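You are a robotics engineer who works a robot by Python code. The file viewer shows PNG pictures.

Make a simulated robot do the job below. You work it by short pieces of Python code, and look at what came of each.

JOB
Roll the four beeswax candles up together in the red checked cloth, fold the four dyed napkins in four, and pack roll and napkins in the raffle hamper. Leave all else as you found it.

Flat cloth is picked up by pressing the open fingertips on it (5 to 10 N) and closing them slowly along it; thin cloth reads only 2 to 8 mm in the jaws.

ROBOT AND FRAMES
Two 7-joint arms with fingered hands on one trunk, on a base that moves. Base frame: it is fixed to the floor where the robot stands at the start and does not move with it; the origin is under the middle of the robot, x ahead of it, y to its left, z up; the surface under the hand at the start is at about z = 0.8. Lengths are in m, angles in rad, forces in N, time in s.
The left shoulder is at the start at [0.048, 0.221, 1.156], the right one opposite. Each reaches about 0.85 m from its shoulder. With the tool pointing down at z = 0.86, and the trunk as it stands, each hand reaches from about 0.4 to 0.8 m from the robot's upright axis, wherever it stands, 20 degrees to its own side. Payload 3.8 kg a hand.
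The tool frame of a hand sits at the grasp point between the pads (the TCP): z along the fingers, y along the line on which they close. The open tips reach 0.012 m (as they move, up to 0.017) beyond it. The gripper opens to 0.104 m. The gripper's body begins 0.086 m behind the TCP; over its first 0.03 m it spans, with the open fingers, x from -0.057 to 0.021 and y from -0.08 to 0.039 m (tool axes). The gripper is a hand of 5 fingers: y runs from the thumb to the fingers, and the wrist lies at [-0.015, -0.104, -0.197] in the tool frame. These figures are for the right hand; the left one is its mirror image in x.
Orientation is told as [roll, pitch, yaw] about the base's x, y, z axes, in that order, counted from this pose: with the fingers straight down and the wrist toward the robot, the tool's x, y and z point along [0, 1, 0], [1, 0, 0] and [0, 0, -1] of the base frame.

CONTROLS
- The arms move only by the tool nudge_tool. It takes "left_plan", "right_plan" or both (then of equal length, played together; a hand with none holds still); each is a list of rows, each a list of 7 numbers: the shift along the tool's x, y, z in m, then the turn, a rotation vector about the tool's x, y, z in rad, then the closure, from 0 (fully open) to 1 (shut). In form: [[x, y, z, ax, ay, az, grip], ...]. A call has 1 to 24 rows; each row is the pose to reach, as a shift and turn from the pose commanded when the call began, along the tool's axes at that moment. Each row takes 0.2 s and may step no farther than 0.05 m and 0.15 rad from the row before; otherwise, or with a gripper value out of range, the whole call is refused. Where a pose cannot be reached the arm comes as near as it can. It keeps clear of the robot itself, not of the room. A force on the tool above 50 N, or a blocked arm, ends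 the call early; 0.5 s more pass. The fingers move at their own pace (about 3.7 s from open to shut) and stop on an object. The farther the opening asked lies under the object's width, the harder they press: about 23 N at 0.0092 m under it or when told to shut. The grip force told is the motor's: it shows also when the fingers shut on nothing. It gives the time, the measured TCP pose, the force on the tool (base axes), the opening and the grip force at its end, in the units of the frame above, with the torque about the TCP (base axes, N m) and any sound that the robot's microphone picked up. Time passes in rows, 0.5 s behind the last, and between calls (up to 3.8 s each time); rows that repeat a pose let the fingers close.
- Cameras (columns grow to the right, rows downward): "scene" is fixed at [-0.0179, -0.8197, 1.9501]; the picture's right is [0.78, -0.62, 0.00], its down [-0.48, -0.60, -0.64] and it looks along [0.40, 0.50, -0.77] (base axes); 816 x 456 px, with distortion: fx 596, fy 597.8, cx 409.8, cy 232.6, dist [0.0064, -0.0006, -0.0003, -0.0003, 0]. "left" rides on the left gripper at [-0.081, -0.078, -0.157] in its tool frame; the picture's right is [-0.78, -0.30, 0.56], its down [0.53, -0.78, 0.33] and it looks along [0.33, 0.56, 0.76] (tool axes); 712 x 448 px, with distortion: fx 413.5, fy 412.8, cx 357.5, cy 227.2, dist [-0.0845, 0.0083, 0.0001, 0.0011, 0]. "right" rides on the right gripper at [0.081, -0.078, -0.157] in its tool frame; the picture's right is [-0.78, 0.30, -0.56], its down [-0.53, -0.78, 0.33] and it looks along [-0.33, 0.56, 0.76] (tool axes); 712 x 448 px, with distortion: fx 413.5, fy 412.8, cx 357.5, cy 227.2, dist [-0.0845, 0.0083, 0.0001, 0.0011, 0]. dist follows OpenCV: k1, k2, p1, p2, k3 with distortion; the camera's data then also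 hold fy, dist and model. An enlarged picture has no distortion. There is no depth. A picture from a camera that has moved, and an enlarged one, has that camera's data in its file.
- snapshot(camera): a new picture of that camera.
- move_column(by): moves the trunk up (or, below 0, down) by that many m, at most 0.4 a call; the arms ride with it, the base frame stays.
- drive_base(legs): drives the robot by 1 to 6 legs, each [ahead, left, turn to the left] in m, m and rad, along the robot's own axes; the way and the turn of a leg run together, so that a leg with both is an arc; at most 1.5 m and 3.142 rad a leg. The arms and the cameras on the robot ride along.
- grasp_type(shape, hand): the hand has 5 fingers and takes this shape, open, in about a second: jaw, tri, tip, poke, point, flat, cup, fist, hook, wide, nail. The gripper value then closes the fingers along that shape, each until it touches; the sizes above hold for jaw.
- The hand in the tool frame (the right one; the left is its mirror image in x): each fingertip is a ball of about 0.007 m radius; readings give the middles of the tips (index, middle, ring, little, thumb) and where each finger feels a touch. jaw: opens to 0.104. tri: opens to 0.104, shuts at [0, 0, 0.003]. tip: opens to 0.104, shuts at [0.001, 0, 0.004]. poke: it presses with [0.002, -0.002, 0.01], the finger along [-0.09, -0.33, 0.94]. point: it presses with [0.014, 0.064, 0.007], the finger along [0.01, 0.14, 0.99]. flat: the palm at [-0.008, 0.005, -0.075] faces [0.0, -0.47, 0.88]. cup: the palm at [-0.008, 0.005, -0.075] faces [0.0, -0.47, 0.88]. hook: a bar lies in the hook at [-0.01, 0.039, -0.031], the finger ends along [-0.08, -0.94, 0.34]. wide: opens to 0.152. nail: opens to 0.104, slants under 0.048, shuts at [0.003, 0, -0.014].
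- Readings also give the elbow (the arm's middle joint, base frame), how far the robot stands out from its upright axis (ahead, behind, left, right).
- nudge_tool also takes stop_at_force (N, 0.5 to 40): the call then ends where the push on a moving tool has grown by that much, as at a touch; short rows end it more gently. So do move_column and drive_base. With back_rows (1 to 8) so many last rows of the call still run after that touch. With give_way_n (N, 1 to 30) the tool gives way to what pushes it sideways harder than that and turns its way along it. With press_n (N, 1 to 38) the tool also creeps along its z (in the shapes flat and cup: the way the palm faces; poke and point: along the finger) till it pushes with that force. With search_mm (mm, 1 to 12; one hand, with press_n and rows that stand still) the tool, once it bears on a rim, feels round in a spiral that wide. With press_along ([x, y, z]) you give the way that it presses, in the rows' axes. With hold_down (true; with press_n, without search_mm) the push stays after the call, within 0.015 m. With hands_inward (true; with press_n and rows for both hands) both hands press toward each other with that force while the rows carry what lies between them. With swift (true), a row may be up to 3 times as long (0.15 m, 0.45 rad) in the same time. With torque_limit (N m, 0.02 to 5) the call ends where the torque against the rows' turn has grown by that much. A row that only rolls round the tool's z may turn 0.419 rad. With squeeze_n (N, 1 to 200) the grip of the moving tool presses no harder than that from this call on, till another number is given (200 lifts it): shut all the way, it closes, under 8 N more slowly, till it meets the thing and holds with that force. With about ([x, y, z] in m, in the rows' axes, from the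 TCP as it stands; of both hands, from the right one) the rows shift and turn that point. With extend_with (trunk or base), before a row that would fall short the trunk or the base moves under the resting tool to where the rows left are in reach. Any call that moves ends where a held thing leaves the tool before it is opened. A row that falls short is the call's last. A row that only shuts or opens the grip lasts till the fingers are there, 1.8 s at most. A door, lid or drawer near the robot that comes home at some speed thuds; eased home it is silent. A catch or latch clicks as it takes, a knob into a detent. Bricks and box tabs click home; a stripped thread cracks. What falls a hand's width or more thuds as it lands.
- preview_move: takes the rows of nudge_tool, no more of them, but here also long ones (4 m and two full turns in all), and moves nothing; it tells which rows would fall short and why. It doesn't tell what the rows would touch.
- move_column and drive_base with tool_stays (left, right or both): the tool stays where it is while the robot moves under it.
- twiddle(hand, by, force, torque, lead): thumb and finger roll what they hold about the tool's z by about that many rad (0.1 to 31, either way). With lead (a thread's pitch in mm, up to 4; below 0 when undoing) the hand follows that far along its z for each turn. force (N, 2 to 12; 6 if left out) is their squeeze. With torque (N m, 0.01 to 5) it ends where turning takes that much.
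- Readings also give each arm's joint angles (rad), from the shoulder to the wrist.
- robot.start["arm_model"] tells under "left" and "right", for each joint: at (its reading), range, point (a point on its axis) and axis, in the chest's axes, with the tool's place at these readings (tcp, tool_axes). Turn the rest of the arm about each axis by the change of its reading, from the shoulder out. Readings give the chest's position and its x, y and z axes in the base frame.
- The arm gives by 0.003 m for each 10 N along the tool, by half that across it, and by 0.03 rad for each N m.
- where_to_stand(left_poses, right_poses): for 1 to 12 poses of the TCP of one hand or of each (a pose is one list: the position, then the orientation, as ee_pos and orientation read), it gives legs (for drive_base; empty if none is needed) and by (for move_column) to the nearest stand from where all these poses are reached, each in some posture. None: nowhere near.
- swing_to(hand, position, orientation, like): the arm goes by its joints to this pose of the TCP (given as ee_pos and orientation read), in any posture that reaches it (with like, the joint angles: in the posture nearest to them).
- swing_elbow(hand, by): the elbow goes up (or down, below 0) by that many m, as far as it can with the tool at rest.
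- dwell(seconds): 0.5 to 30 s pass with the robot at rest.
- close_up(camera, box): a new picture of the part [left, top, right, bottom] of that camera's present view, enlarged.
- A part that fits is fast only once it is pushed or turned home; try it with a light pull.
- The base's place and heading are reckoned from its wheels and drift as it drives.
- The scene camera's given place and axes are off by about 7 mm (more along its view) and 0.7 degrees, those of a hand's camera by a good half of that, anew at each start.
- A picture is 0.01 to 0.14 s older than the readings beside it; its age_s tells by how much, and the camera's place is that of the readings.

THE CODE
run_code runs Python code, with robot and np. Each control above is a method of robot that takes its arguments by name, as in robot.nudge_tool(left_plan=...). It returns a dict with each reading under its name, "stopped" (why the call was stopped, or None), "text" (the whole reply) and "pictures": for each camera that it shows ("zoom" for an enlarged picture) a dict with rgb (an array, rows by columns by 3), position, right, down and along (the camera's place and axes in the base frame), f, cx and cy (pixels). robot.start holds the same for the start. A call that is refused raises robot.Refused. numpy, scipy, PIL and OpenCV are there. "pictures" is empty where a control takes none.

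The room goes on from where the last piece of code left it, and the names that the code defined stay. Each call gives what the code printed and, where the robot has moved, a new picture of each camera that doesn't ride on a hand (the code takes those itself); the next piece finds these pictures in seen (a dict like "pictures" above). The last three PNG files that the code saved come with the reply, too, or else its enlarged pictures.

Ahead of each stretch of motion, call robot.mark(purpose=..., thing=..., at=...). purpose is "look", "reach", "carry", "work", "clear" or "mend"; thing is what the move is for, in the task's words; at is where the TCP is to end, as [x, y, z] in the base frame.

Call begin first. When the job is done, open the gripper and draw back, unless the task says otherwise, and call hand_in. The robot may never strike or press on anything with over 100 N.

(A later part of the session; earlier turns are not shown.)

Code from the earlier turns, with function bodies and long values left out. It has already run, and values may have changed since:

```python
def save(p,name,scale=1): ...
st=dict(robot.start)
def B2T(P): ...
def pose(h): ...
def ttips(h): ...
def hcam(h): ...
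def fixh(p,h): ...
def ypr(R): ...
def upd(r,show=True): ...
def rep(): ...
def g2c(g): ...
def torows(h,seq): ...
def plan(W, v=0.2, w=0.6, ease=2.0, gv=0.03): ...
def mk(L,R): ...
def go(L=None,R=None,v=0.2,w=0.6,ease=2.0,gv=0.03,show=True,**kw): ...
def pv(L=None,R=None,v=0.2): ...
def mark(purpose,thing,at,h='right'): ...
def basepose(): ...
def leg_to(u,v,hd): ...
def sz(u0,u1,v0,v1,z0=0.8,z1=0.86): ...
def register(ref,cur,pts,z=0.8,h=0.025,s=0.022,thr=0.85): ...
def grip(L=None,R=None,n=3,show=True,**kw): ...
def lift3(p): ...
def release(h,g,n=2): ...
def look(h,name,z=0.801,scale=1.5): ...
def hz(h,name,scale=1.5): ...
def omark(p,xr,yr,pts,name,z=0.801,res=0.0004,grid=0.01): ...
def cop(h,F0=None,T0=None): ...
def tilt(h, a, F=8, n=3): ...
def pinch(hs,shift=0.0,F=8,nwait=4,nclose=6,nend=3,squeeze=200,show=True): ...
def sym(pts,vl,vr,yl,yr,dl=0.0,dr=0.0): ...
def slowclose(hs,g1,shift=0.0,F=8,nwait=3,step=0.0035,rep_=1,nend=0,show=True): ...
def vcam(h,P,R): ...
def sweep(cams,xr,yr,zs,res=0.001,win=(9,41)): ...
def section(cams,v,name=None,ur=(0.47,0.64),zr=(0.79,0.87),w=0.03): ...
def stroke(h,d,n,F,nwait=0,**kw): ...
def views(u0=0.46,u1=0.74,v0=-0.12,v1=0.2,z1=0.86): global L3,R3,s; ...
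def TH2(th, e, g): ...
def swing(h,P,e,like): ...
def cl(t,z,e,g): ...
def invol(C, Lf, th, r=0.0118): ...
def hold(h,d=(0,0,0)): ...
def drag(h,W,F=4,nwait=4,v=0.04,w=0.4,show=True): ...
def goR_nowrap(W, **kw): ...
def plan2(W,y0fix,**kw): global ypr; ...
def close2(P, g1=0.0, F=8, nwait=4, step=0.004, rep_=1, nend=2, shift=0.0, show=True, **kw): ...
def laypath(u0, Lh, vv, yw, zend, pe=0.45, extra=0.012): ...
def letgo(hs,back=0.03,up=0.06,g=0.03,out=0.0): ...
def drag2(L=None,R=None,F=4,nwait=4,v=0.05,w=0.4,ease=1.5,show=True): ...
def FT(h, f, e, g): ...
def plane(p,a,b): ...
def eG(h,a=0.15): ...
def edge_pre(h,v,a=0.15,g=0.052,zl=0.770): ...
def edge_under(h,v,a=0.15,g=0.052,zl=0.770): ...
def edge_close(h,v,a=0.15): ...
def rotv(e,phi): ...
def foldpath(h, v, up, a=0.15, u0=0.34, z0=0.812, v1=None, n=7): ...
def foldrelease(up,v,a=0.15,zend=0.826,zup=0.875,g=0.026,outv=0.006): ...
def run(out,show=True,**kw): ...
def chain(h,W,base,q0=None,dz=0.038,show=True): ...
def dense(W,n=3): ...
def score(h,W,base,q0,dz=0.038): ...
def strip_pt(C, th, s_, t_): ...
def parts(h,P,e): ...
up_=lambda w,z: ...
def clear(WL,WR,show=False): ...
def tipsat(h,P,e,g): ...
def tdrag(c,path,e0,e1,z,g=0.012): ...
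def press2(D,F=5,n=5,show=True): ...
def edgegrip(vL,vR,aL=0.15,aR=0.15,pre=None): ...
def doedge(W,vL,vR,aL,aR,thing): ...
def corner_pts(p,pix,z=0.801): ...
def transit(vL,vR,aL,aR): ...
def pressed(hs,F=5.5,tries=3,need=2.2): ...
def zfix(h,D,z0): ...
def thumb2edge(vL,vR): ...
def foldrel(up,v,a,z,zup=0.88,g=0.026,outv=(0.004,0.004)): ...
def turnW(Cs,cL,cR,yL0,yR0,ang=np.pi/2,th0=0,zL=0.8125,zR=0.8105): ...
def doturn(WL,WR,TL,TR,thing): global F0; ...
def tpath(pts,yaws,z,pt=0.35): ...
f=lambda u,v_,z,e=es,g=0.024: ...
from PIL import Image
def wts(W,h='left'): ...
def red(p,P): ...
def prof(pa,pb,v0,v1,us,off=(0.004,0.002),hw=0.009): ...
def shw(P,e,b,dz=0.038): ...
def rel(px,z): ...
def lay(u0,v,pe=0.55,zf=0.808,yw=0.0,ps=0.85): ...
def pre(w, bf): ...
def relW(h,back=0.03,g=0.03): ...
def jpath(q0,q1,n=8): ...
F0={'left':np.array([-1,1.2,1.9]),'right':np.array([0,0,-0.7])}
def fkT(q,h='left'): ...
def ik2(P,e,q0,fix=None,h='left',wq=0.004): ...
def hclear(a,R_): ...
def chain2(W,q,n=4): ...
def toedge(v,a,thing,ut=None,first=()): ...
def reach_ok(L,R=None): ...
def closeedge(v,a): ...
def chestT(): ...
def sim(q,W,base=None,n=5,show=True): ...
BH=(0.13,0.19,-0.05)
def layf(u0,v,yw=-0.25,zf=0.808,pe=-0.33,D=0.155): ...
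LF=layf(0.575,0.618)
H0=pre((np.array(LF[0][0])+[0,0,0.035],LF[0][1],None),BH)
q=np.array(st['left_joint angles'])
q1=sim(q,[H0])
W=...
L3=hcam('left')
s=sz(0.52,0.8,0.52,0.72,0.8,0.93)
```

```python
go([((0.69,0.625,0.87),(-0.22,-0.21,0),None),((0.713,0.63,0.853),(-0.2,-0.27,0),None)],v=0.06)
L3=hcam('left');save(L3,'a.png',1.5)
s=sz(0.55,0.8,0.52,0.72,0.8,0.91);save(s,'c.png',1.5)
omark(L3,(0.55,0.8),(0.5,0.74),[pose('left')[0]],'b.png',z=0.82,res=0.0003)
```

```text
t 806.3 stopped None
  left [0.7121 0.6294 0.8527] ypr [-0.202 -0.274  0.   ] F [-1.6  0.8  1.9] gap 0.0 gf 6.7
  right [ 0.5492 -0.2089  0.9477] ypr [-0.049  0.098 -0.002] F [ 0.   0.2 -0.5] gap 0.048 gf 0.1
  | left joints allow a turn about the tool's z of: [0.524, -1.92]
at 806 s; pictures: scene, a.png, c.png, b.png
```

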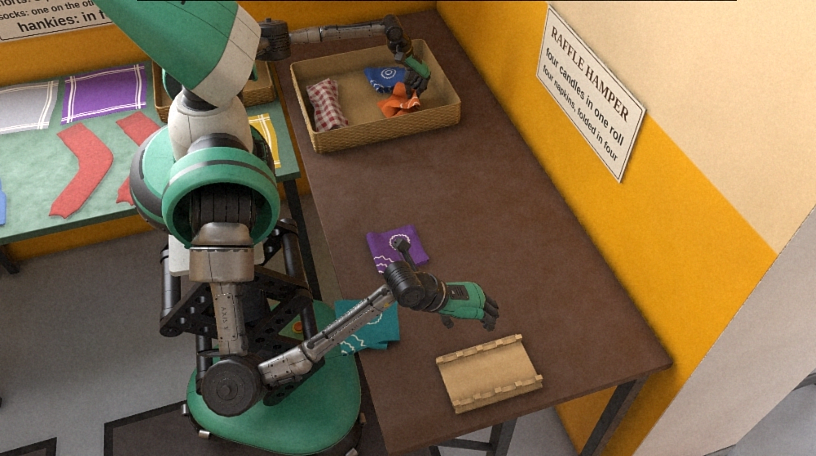

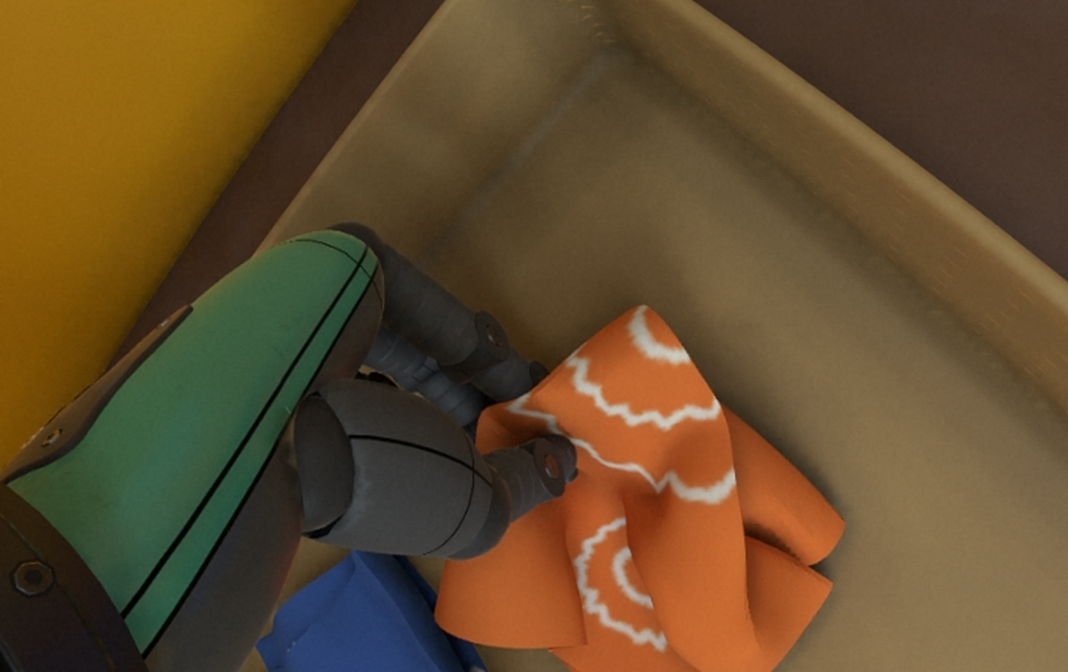

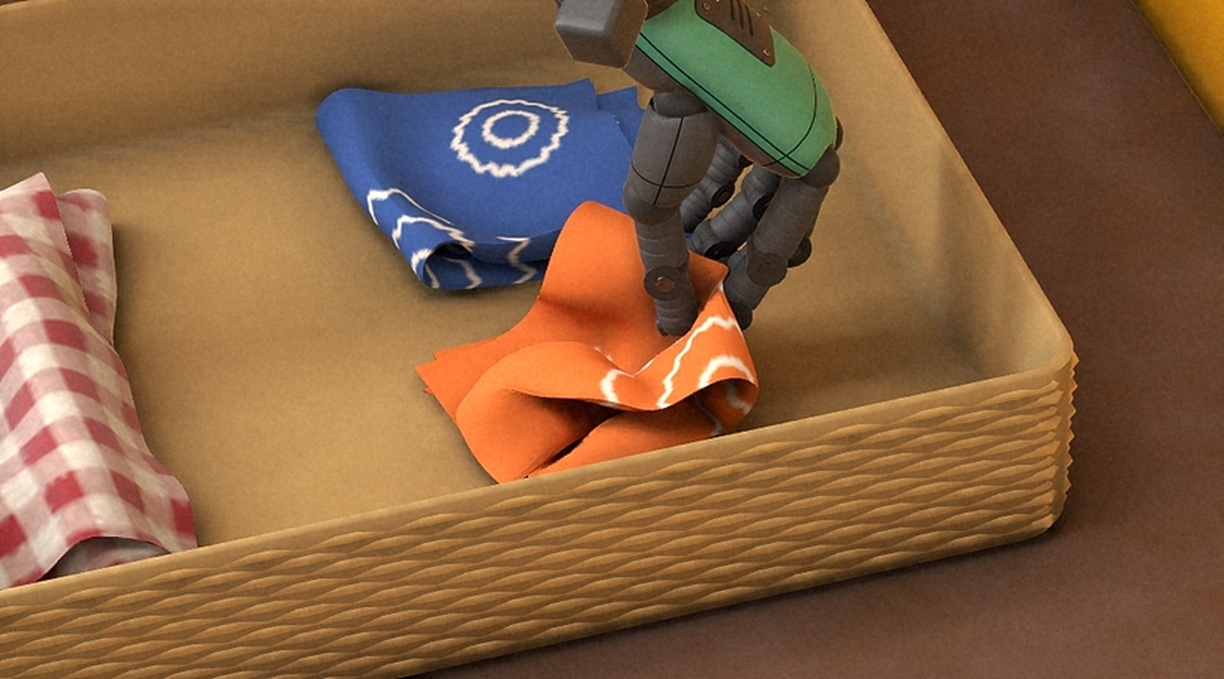

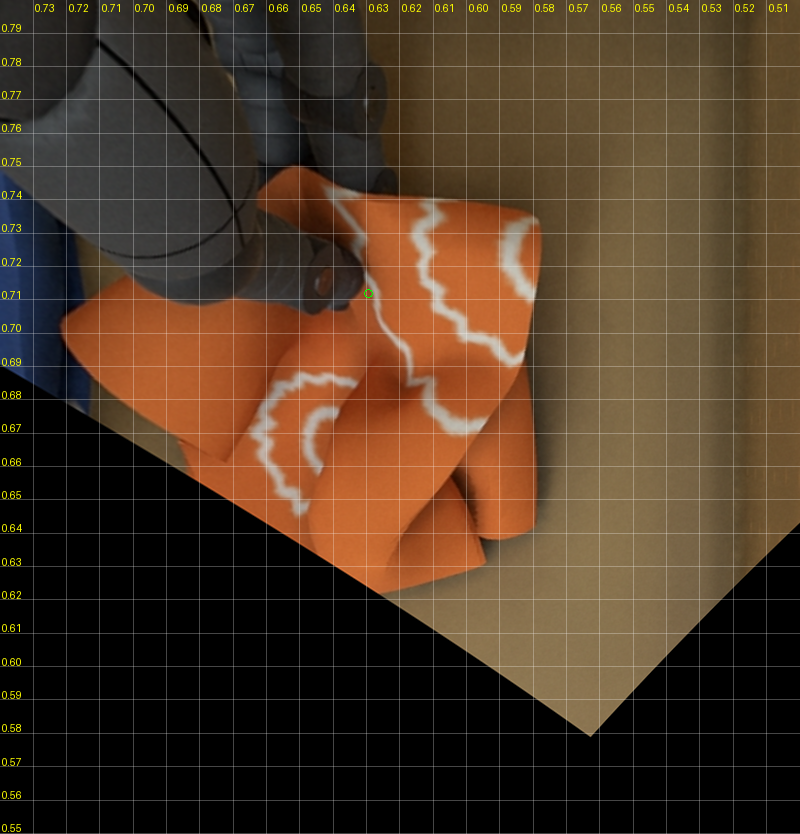

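```python
mark('carry','orange napkin',(0.727,0.632,0.837),'left')
e=(-0.2,-0.33,0)
W=[((0.727,0.632,0.837),e,None)]
Wr=[((0.729,0.632,0.843),e,0.02),((0.737,0.631,0.853),(-0.18,-0.28,0),0.032),((0.73,0.63,0.90),(-0.1,-0.1,0),0.032)]
if reach_ok(W+Wr):
    r=go(W,v=0.05)
    mark('clear','orange napkin',Wr[-1][0],'left')
    go(Wr,v=0.06,gv=0.024,squeeze_n=200)
L3=hcam('left');save(L3,'a.png',1.5)
s=sz(0.55,0.8,0.52,0.72,0.8,0.91);save(s,'c.png',1.5)
omark(L3,(0.55,0.8),(0.5,0.74),[pose('left')[0]],'b.png',z=0.82,res=0.0003)
```

```text
every row is in reach
t 807.4 stopped None
  left [0.7273 0.6317 0.8381] ypr [-0.195 -0.325 -0.004] F [-1.7  0.8  2.2] gap 0.0 gf 7.0
  right [ 0.5493 -0.2089  0.9476] ypr [-0.049  0.098 -0.002] F [-0.1  0.3 -0.8] gap 0.048 gf 0.1
  | left joints allow a turn about the tool's z of: [0.349, -1.571]
t 810.2 stopped None
  left [0.7297 0.6305 0.8999] ypr [-0.101 -0.098  0.002] F [-1.2  1.2  1.7] gap 0.0333 gf 0.1
  right [ 0.549  -0.2089  0.9476] ypr [-0.049  0.098 -0.002] F [ 0.1  0.  -0.5] gap 0.048 gf 0.1
  | left joints allow a turn about the tool's z of: [0.873, -2.094]
at 810 s; pictures: scene, a.png, c.png, b.png
```

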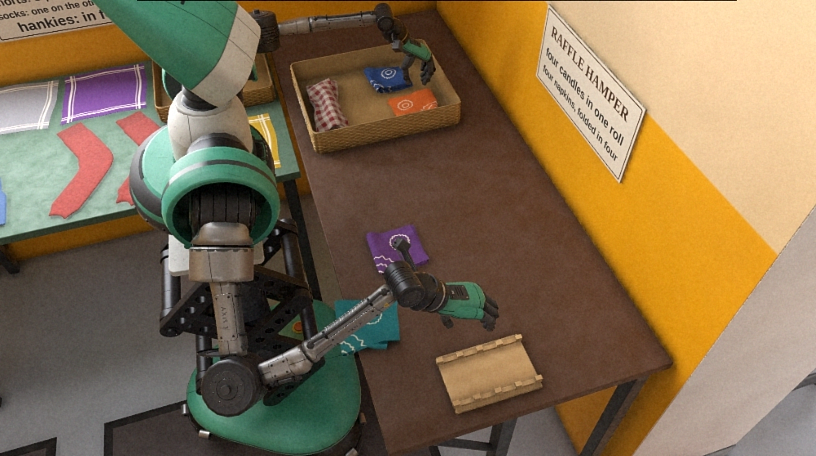

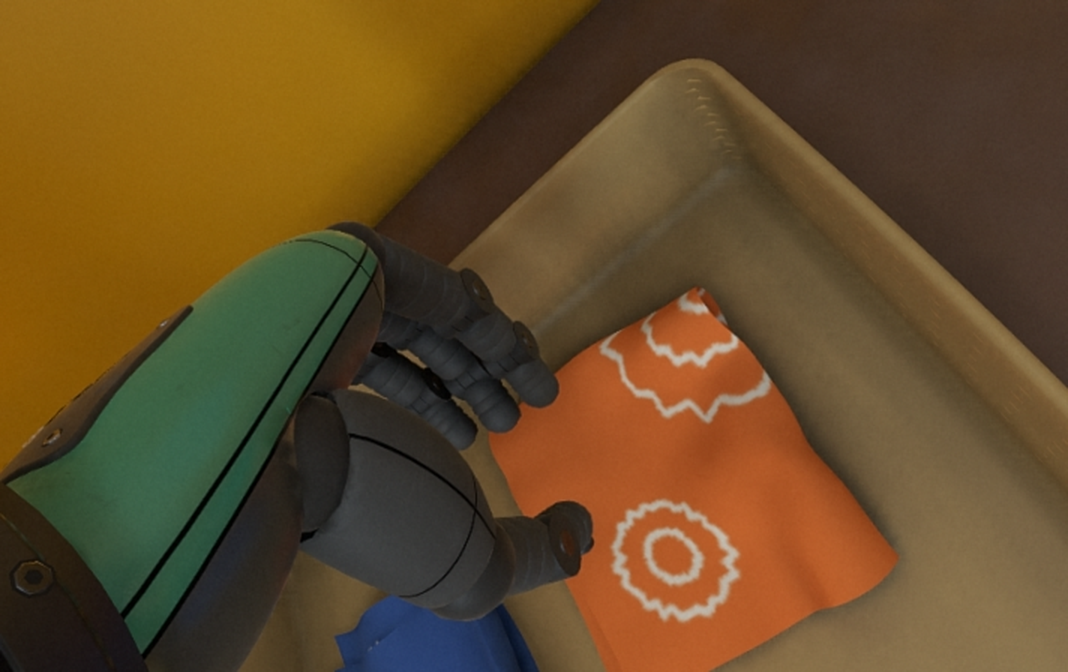

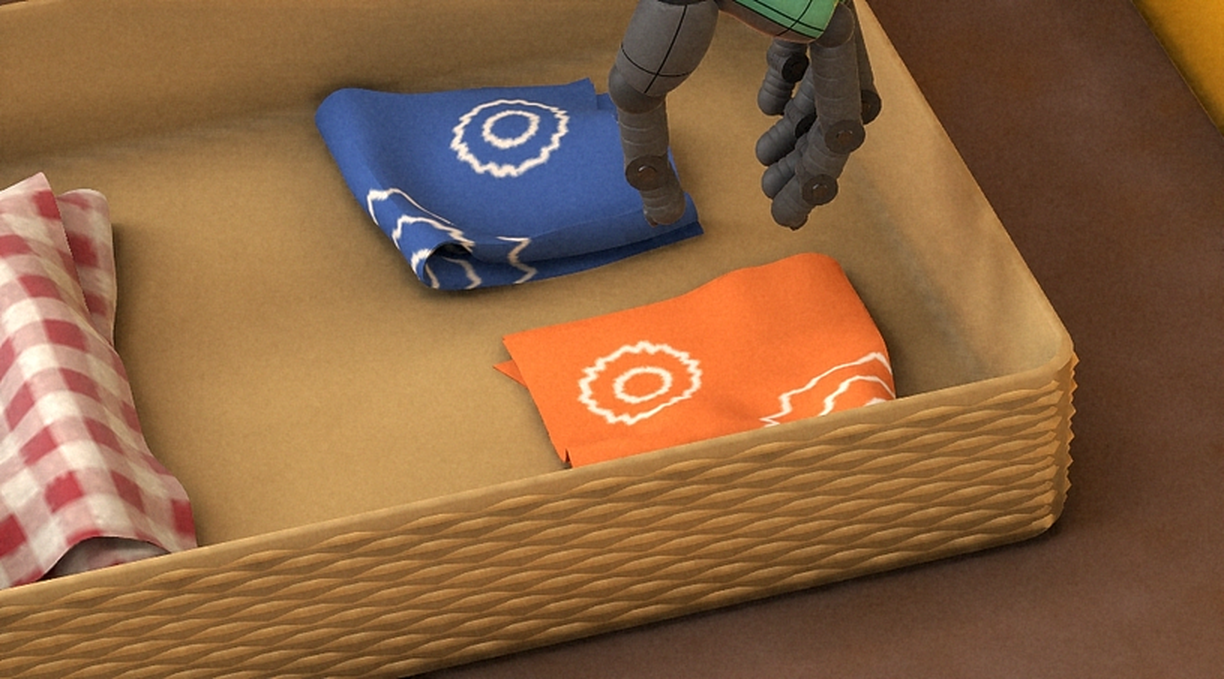

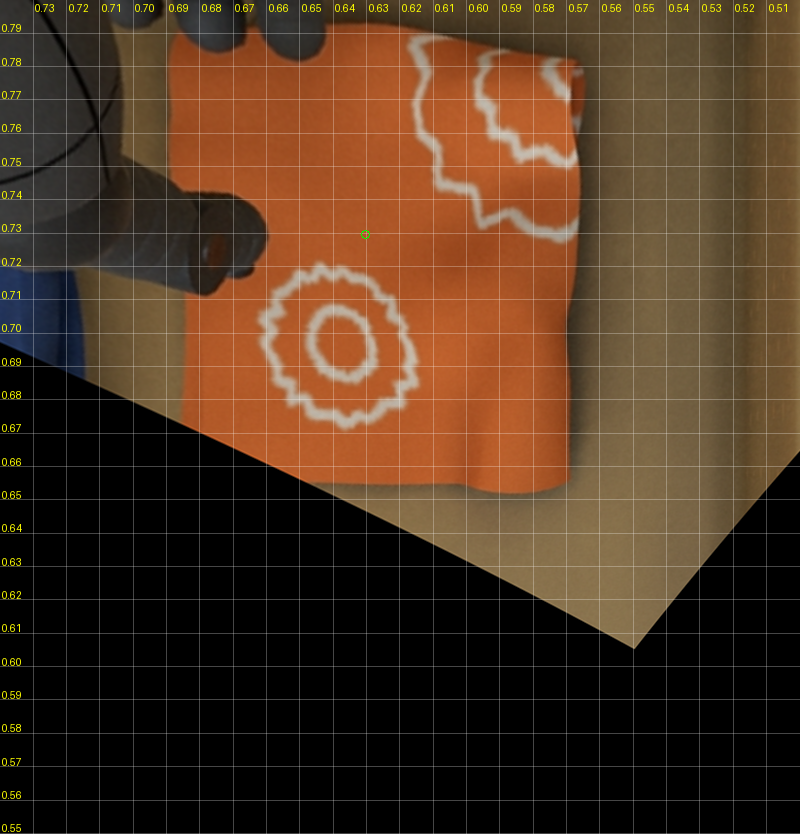

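```python
s=sz(0.48,0.82,0.55,0.88,0.8,0.85)
omark(s,(0.48,0.84),(0.55,0.88),[(0.705,0.78)],'a.png',z=0.817,res=0.0004)
cB=(0.703,0.778)
DB=tpath([cB,(0.727,0.777),(0.751,0.776)],[0.12,0.12,0.12],0.831,0.38)
W=[((0.725,0.70,0.895),(0,0.12,0),0.02),up_(DB[0],0.03),DB[0]]
q=np.array(st['left_joint angles']);print(q)
q1=sim(q,W+DB[1:]);reach_ok(W+DB[1:])
Wb=[up_(DB[-1],0.03),((0.74,0.70,0.915),(0.1,0.25,0),0.012),((0.70,0.52,0.935),(0.03,0.2,0),0.012),((0.65,0.40,0.885),(-0.05,0.35,0),0.012)]
q2=sim(q1,Wb)
```

```text
[ 0.965  1.15  -0.846  1.339  1.258 -1.021  0.044]
[0.72 0.62 0.91] [ 0.96  1.15 -0.85  1.34  1.26 -1.02  0.04] 0.000 elb [0.31 0.66 1.12]
[0.72 0.7  0.9 ] [ 0.8   1.27 -0.8   1.27  1.41 -0.67 -0.05] 0.000 elb [0.27 0.68 1.13]
[0.71 0.78 0.87] [ 0.51  1.33 -0.7   1.17  1.78 -0.22 -0.35] 0.000 elb [0.25 0.68 1.12]
[0.71 0.78 0.84] [ 0.47  1.24 -0.64  1.09  1.86 -0.22 -0.5 ] 0.000 elb [0.25 0.68 1.1 ]
[0.74 0.78 0.84] [ 0.59  1.14 -0.66  0.97  1.8  -0.28 -0.54] 0.000 elb [0.28 0.66 1.09]
[0.76 0.78 0.84] [ 0.72  1.04 -0.65  0.82  1.77 -0.35 -0.63] 0.000 elb [0.3  0.64 1.08]
every row is in reach
[0.76 0.78 0.84] [ 0.72  1.04 -0.65  0.82  1.77 -0.35 -0.63] 0.000 elb [0.3  0.64 1.08]
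[0.76 0.78 0.87] [ 0.74  1.12 -0.71  0.91  1.69 -0.36 -0.47] 0.000 elb [0.29 0.66 1.09]
[0.74 0.7  0.92] [ 0.76  1.31 -0.79  1.36  1.19 -0.54  0.26] 0.000 elb [0.26 0.68 1.13]
[0.7  0.52 0.94] [ 0.73  1.3  -0.78  1.89  0.75 -0.86  0.82] 0.000 elb [0.27 0.68 1.13]
[0.65 0.4  0.88] [ 0.52  1.16 -0.84  2.14  0.14 -0.93  1.22] 0.000 elb [0.26 0.66 1.08]
at 810 s; pictures: scene, a.png
```

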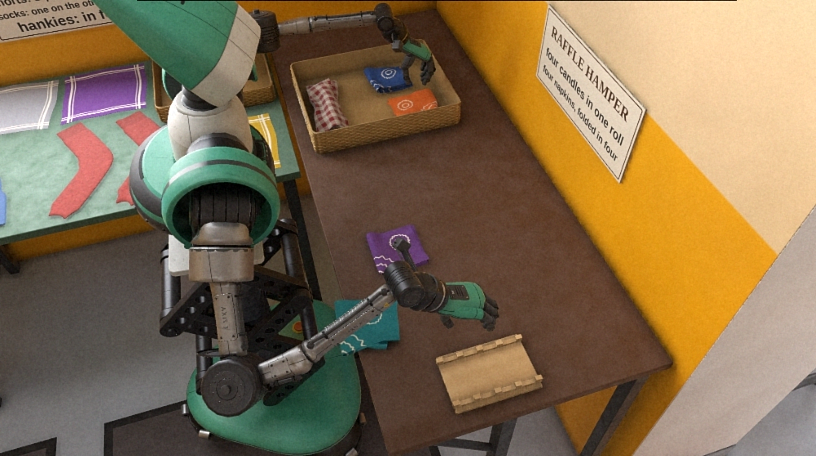

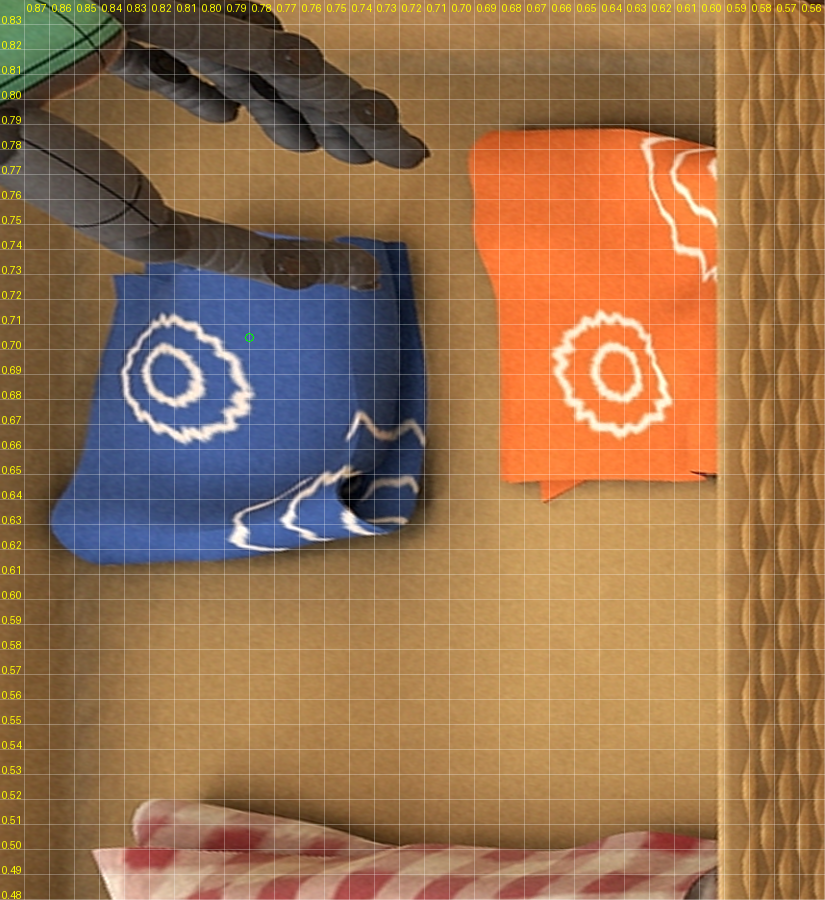

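```python
cB=(0.706,0.779)
DB=tpath([cB,(0.731,0.778),(0.756,0.777)],[0.13,0.13,0.13],0.830,0.35)
W=[((0.725,0.70,0.895),(0,0.12,0),0.02),up_(DB[0],0.03),DB[0]]
F0['left']=np.array([-1,1.2,1.7])
if reach_ok(W+DB[1:]):
    mark('reach','blue napkin',DB[0][0],'left')
    r=go(W,v=[0.13,0.12,0.05])
    if not r['stopped'] and not r.get('short') and pressed(['left'],F=5.3):
        print(ttips('left')[4])
        mark('work','blue napkin',DB[-1][0],'left')
        drag2(zfix('left',DB[1:],DB[0][0][2]),None,F=5.3,nwait=0,v=0.045)
L3=hcam('left');save(L3,'a.png',1.5)
s=sz(0.38,0.85,0.5,0.88,0.8,0.88);save(s,'c.png',1.5)
```

```text
every row is in reach
t 812.9 stopped None
  left [0.7182 0.7804 0.8372] ypr [ 0.121  0.349 -0.007] F [-1.2  1.2  1.9] gap 0.0107 gf 0.0
  right [ 0.549  -0.2085  0.9475] ypr [-0.049  0.098 -0.002] F [-0.1  0.1 -0.4] gap 0.048 gf 0.0
  | left joints allow a turn about the tool's z of: [0.0, 0.0]
{'left': np.float64(2.3)}
[0.7069 0.779  0.8198]
t 817.8 stopped None
  left [0.7678 0.7792 0.8275] ypr [ 0.129  0.347 -0.   ] F [-2.1  1.6  5.5] gap 0.013 gf 0.1
  right [ 0.5485 -0.2087  0.9476] ypr [-0.049  0.098 -0.002] F [-0.1 -0.  -0.5] gap 0.048 gf 0.0
  | left joints allow a turn about the tool's z of: [0.0, 0.0]
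at 818 s; pictures: scene, a.png, c.png
```

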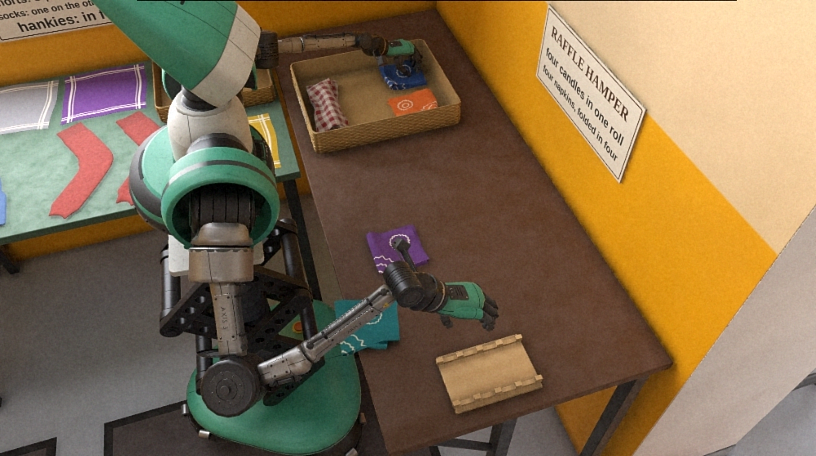

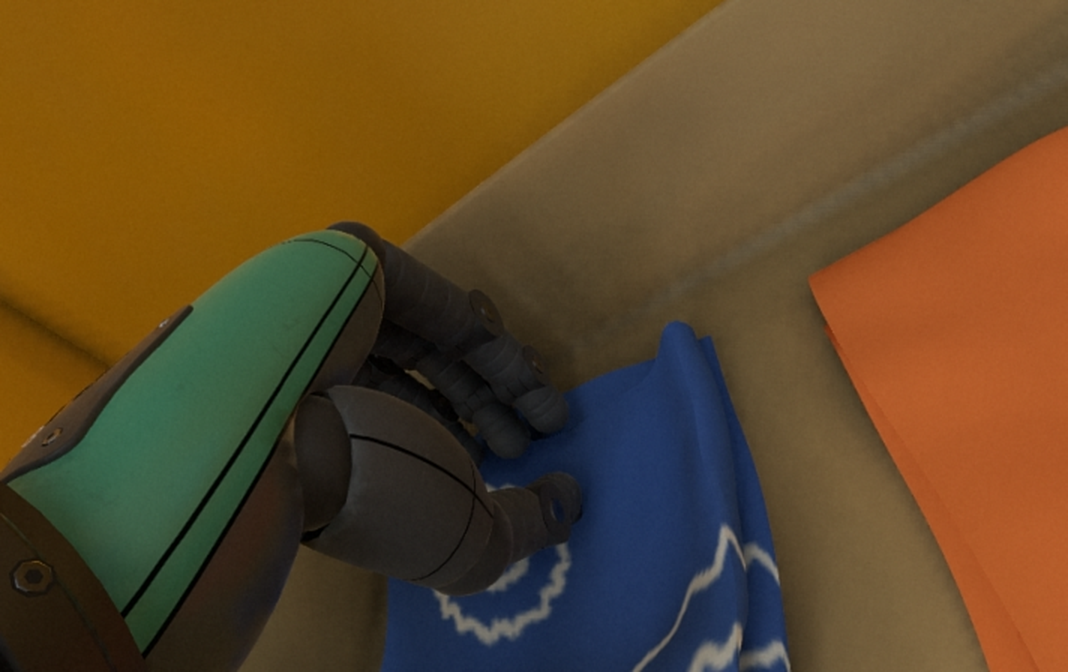

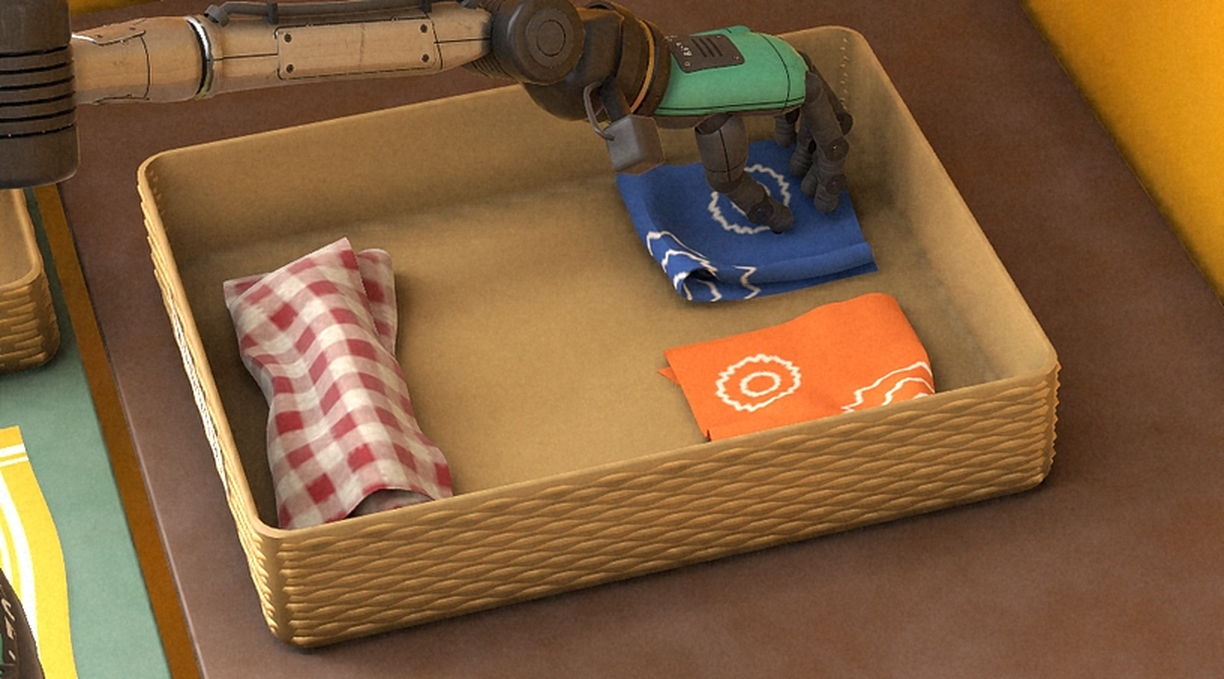

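```python
BP=(-0.01,-0.14,0.04)
cP=(0.491,0.116)
DP=tpath([cP,(0.43,0.116),(0.371,0.116)],[0,0,0],0.8135)
HL=pre(up_(DP[0],0.065),BP);print(HL)
p,R_=pose('left')
Wb=[(p+[-0.002,0,0.03],ypr(R_),0.012),((0.745,0.70,0.915),(0.1,0.25,0),0.012),((0.71,0.53,0.935),(0.02,0.22,0),0.012),HL]
q=np.array(st['left_joint angles']);q1=sim(q,Wb);q2=sim(q1,DP+toedge(0.113,0,'')[0:]+edge_close('left',0.113,0)[-1:],BP)
if reach_ok(Wb):
    mark('clear','blue napkin',HL[0],'left')
    r=go(Wb,v=[0.08,0.15,0.19,0.17])
    if not r['stopped'] and not r.get('short'):
        mark('reach','purple napkin',DP[0][0],'left')
        upd(robot.drive_base(legs=[leg_to(*BP)]));print(basepose(),st['left_joint angles'])
L3=hcam('left')
sP=sz(0.3,0.6,-0.15,0.22,0.8,0.83)
A=[]
for p_ in(L3,sP):
    omark(p_,(0.32,0.60),(0.0,0.22),[cP],'a.png',z=0.806,res=0.0004);A.append(np.array(Image.open('a.png')))
Image.fromarray(np.hstack(A)).save('a.png')
s=sz(0.38,0.85,0.5,0.88,0.8,0.88);save(s,'c.png',1.5)
```

```text
(array([0.662 , 0.3954, 0.8861]), (np.float64(-0.0962302107221889), np.float64(0.35), np.float64(0.0)), 0.012)
[0.76 0.77 0.84] [ 0.72  1.06 -0.7   0.88  1.64 -0.33 -0.46] 0.000 elb [0.3  0.65 1.08]
[0.77 0.78 0.86] [ 0.77  1.06 -0.68  0.84  1.64 -0.4  -0.48] 0.000 elb [0.31 0.65 1.09]
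[0.74 0.7  0.92] [ 0.75  1.29 -0.77  1.34  1.19 -0.56  0.23] 0.000 elb [0.27 0.68 1.13]
[0.71 0.53 0.94] [ 0.71  1.29 -0.75  1.85  0.76 -0.82  0.77] 0.000 elb [0.27 0.68 1.13]
[0.66 0.4  0.89] [ 0.52  1.12 -0.81  2.1   0.19 -0.88  1.12] 0.000 elb [0.27 0.66 1.07]
[0.5  0.12 0.89] [ 0.52  1.12 -0.81  2.1   0.19 -0.88  1.12] 0.000 elb [0.09 0.34 1.07]
[0.5  0.12 0.82] [ 0.43  1.03 -0.84  1.96  0.01 -0.78  1.19] 0.000 elb [0.08 0.33 1.04]
[0.44 0.12 0.82] [ 0.26  1.18 -0.81  2.15 -0.13 -0.82  1.37] 0.000 elb [0.05 0.35 1.07]
[0.38 0.12 0.82] [ 0.1   1.33 -0.81  2.31 -0.31 -0.86  1.58] 0.000 elb [0.03 0.36 1.11]
[0.34 0.11 0.87] [-0.06  1.51 -0.86  2.47 -0.81 -1.04  1.96] 0.000 elb [0.02 0.37 1.15]
[0.33 0.11 0.84] [-0.14  1.39 -0.94  2.35 -1.11 -1.1   2.08] 0.000 elb [0.01 0.37 1.12]
[0.32 0.11 0.81] [-0.16  1.29 -0.99  2.22 -1.29 -1.12  2.16] 0.000 elb [-0.    0.36  1.09]
[0.33 0.11 0.8 ] [-0.15  1.24 -0.99  2.16 -1.3  -1.1   2.17] 0.000 elb [-0.01  0.35  1.08]
[0.36 0.11 0.8 ] [-0.09  1.21 -0.96  2.13 -1.24 -1.03  2.13] 0.000 elb [0.   0.35 1.07]
[0.36 0.11 0.82] [-0.08  1.26 -0.94  2.2  -1.19 -1.04  2.1 ] 0.000 elb [0.   0.35 1.08]
[0.34 0.11 0.82] [-0.12  1.28 -0.96  2.22 -1.23 -1.08  2.13] 0.000 elb [-0.    0.35  1.09]
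every row is in reach
t 821.5 stopped None
  left [0.6663 0.3942 0.8812] ypr [-0.091  0.349  0.014] F [-1.3  1.1  1.8] gap 0.01 gf 0.1
  right [ 0.5489 -0.2084  0.9477] ypr [-0.049  0.098 -0.002] F [ 0.1 -0.2 -0.7] gap 0.048 gf 0.1
  | left joints allow a turn about the tool's z of: [0.524, -1.571]
t 824.2 stopped None
  left [0.5104 0.1006 0.8831] ypr [-0.     0.353  0.016] F [-1.5  0.9  2. ] gap 0.01 gf 0.1
  right [ 0.4474 -0.5098  0.9476] ypr [0.044 0.1   0.004] F [-0.2 -0.3 -0.9] gap 0.048 gf 0.0
[-0.0017 -0.1521  0.0378] [0.579, 1.122, -0.888, 2.08, 0.162, -0.885, 1.162]
at 824 s; pictures: scene, a.png, c.png
```

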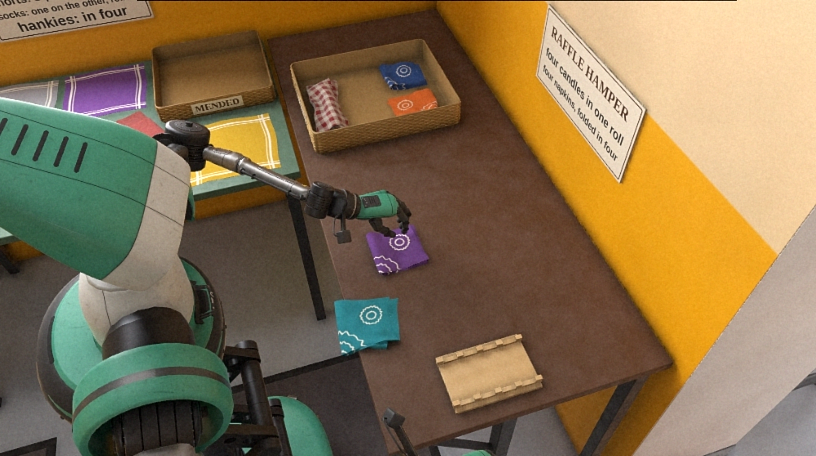

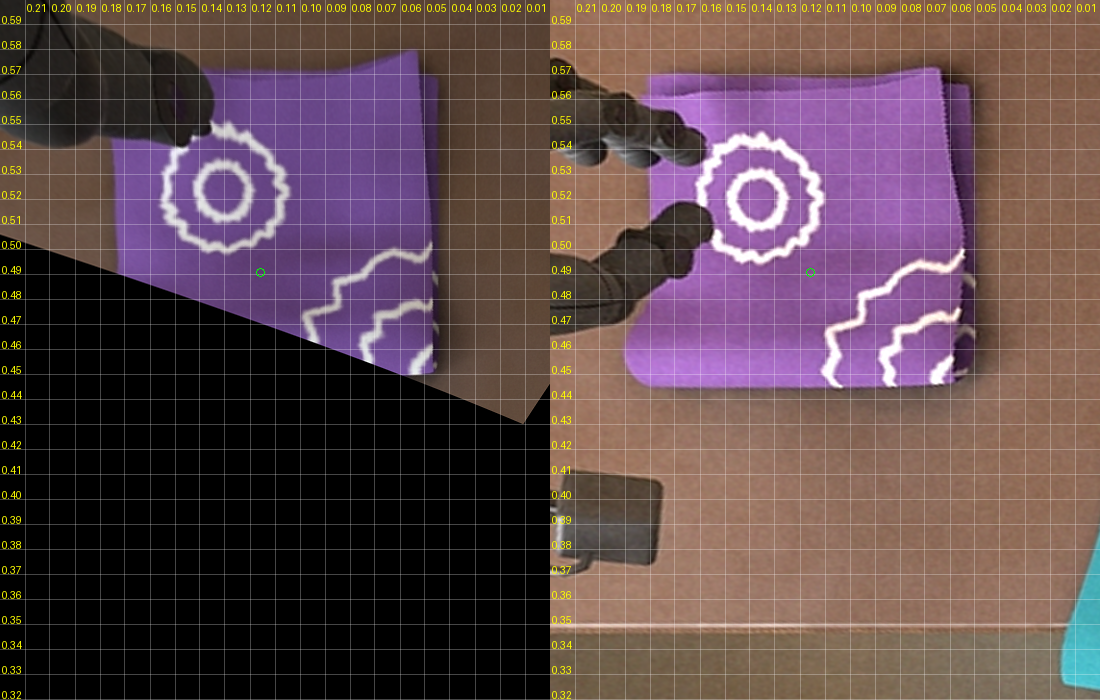

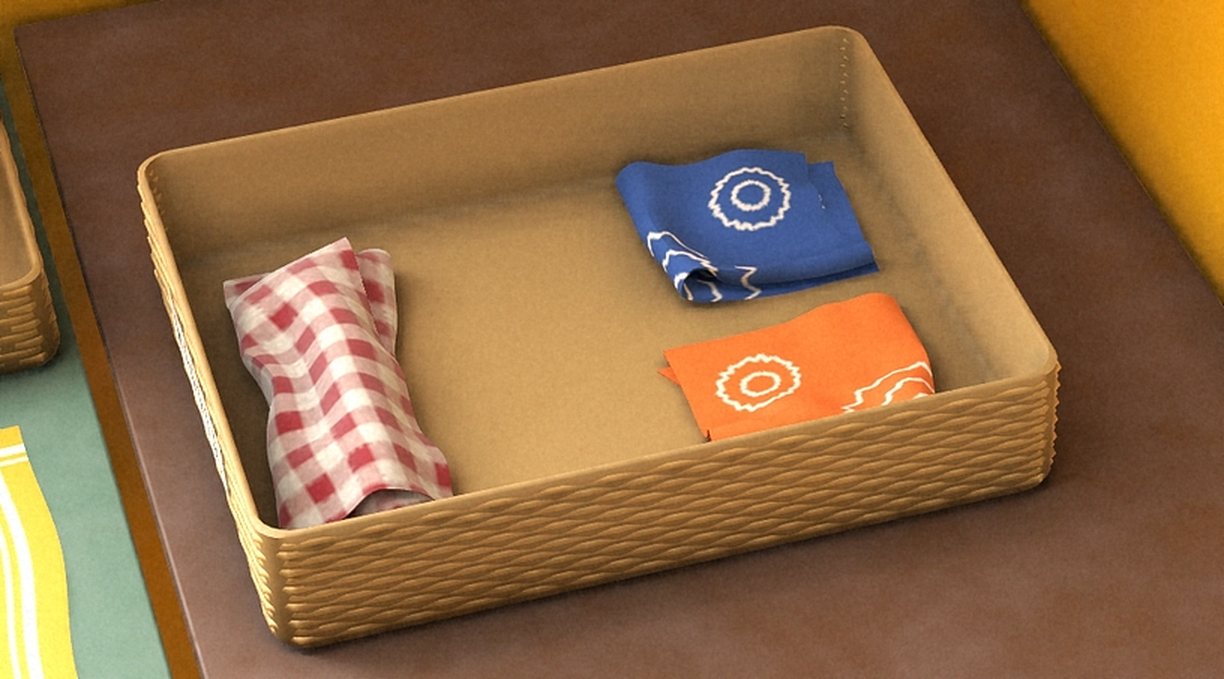

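```python
cP=(0.496,0.110)
DP=tpath([cP,(0.436,0.110),(0.375,0.110)],[0,0,0],0.8125)
F0['left']=np.array([-1.2,1.0,1.9])
if reach_ok([up_(DP[0],0.02)]+DP):
    mark('reach','purple napkin',DP[0][0],'left')
    r=go([up_(DP[0],0.02),DP[0]],v=[0.1,0.05])
    if not r['stopped'] and not r.get('short') and pressed(['left']):
        mark('work','purple napkin',DP[-1][0],'left')
        drag2(zfix('left',DP[1:],DP[0][0][2]),None,F=5.5,nwait=0,v=0.06)
L3=hcam('left');save(L3,'a.png',1.5)
s=sz(0.28,0.5,0.0,0.22,0.8,0.86)
A=[]
for p_ in(L3,s):
    omark(p_,(0.28,0.50),(-0.02,0.22),[ttips('left')[4]],'c.png',z=0.80,res=0.0004);A.append(np.array(Image.open('c.png')))
Image.fromarray(np.hstack(A)).save('c.png');print(ttips('left'),st['left_joint angles'])
```

```text
every row is in reach
t 825.8 stopped None
  left [0.5093 0.1118 0.8203] ypr [0.004 0.347 0.002] F [-2.2  1.1  5.1] gap 0.0103 gf 0.0
  right [ 0.4484 -0.5079  0.9476] ypr [0.044 0.098 0.   ] F [-0.1 -0.5 -0.8] gap 0.048 gf 0.0
  | left joints allow a turn about the tool's z of: [0.524, -3.491]
t 829.6 stopped None
  left [0.3886 0.1111 0.8197] ypr [-0.003  0.353 -0.002] F [0.2 0.8 6.8] gap 0.0112 gf 0.0
  right [ 0.4486 -0.5079  0.9474] ypr [0.044 0.098 0.   ] F [ 0.3 -0.4 -1. ] gap 0.048 gf 0.1
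  | left joints allow a turn about the tool's z of: [0.698, -2.269]
[[0.4018 0.1048 0.8198]
 [0.4022 0.1213 0.8203]
 [0.4022 0.138  0.8242]
 [0.3986 0.1542 0.836 ]
 [0.3776 0.1111 0.8129]] [0.117, 1.361, -0.841, 2.297, -0.339, -0.838, 1.627]
at 830 s; pictures: scene, a.png, c.png
```

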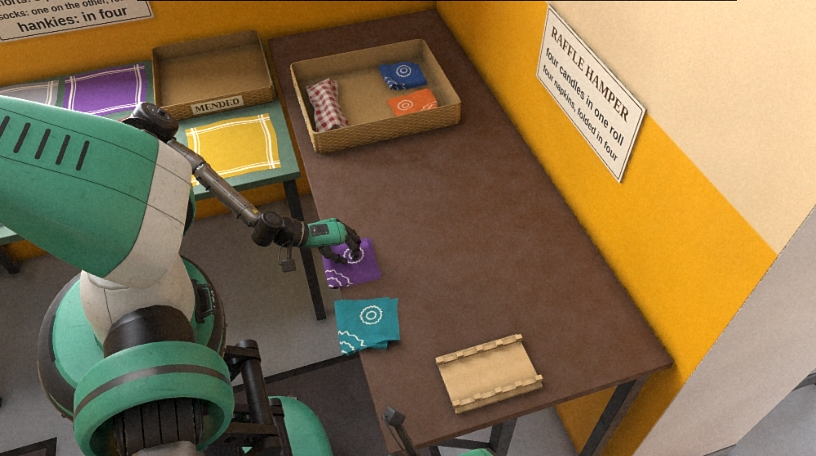

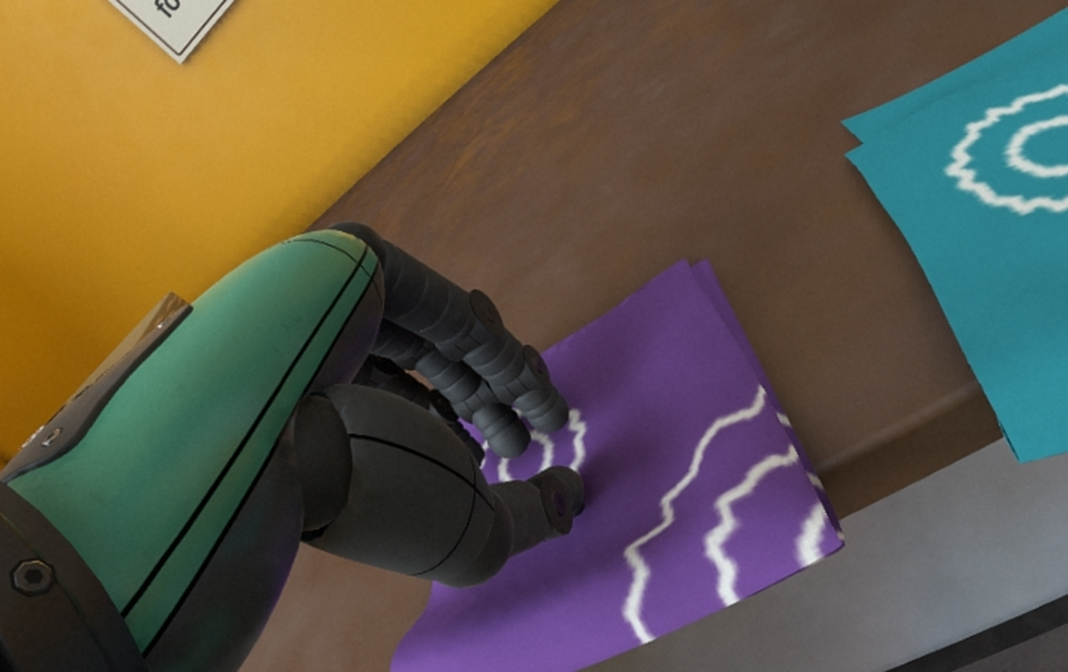

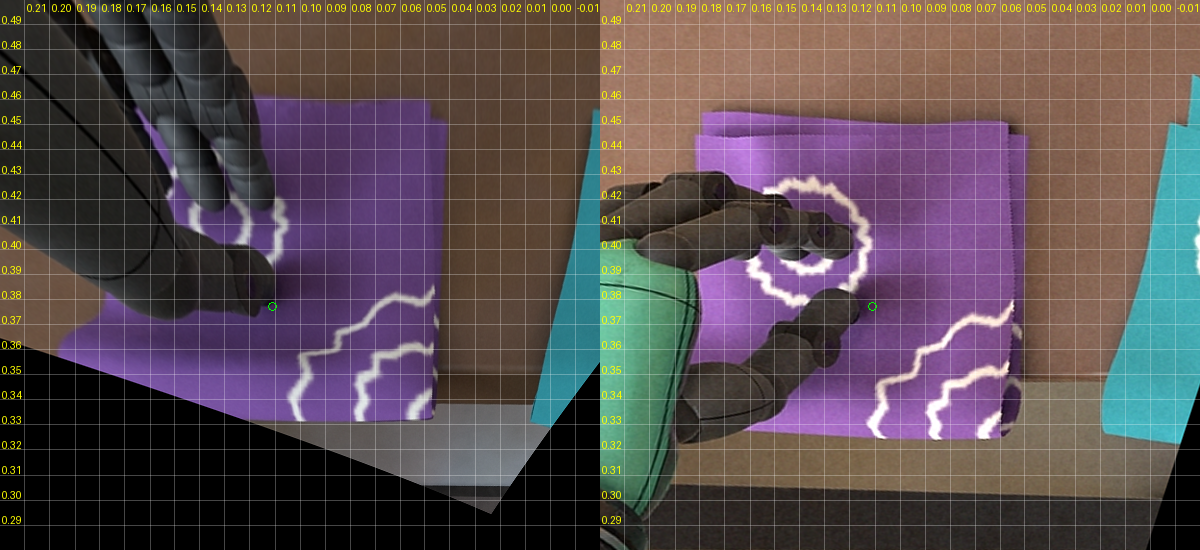

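```python
vp=0.107
p,R_=pose('left')
W=toedge(vp,0,'',0.338,[(p+[0,0,0.012],ypr(R_),0.013),(p+[-0.012,0,0.04],(0,0.42,0),0.028)])
def ecl(v,a,g=0.0008):
    C=[up_(w,0.001) for w in edge_close('left',v,a)];C[-1]=(C[-1][0],C[-1][1],g);return C
if reach_ok(W+ecl(vp,0)):
    mark('reach','purple napkin',ecl(vp,0)[-1][0],'left')
    go(W,v=0.08,gv=0.027,show=False)
    Fm=B2T(st['left_ft_force'])-np.array([-1,1.3,2.0]);print('F',np.round(Fm,1))
    if not st['stopped'] and np.linalg.norm(Fm)<4:
        go(ecl(vp,0),v=0.06,gv=0.024,squeeze_n=200)
print(st['left_joint angles'],st['left_fingertips'])
L3=hcam('left');save(L3,'a.png',1.5)
s=sz(0.28,0.5,0.02,0.2,0.78,0.86);save(s,'c.png',1.5)
```

```text
every row is in reach
F [-0.3  0.2 -0.5]
t 837.6 stopped None
  left [0.342  0.107  0.8159] ypr [ 0.005  0.749 -0.002] F [-0.9  1.3  4.2] gap 0.0037 gf 23.3
  right [ 0.4487 -0.5078  0.9474] ypr [0.044 0.098 0.   ] F [-0.2 -0.1 -0.7] gap 0.048 gf 0.1
  | left joints allow a turn about the tool's z of: [1.396, -3.142]
[-0.115, 1.302, -0.983, 2.215, -1.243, -1.1, 2.157] [[-0.0059, 0.0104, 0.0033], [0.0106, 0.009, 0.0033], [0.0283, 0.005, 0.0016], [0.0433, 0.006, -0.0124], [-0.0004, -0.0052, 0.0017]]
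at 838 s; pictures: scene, a.png, c.png
```

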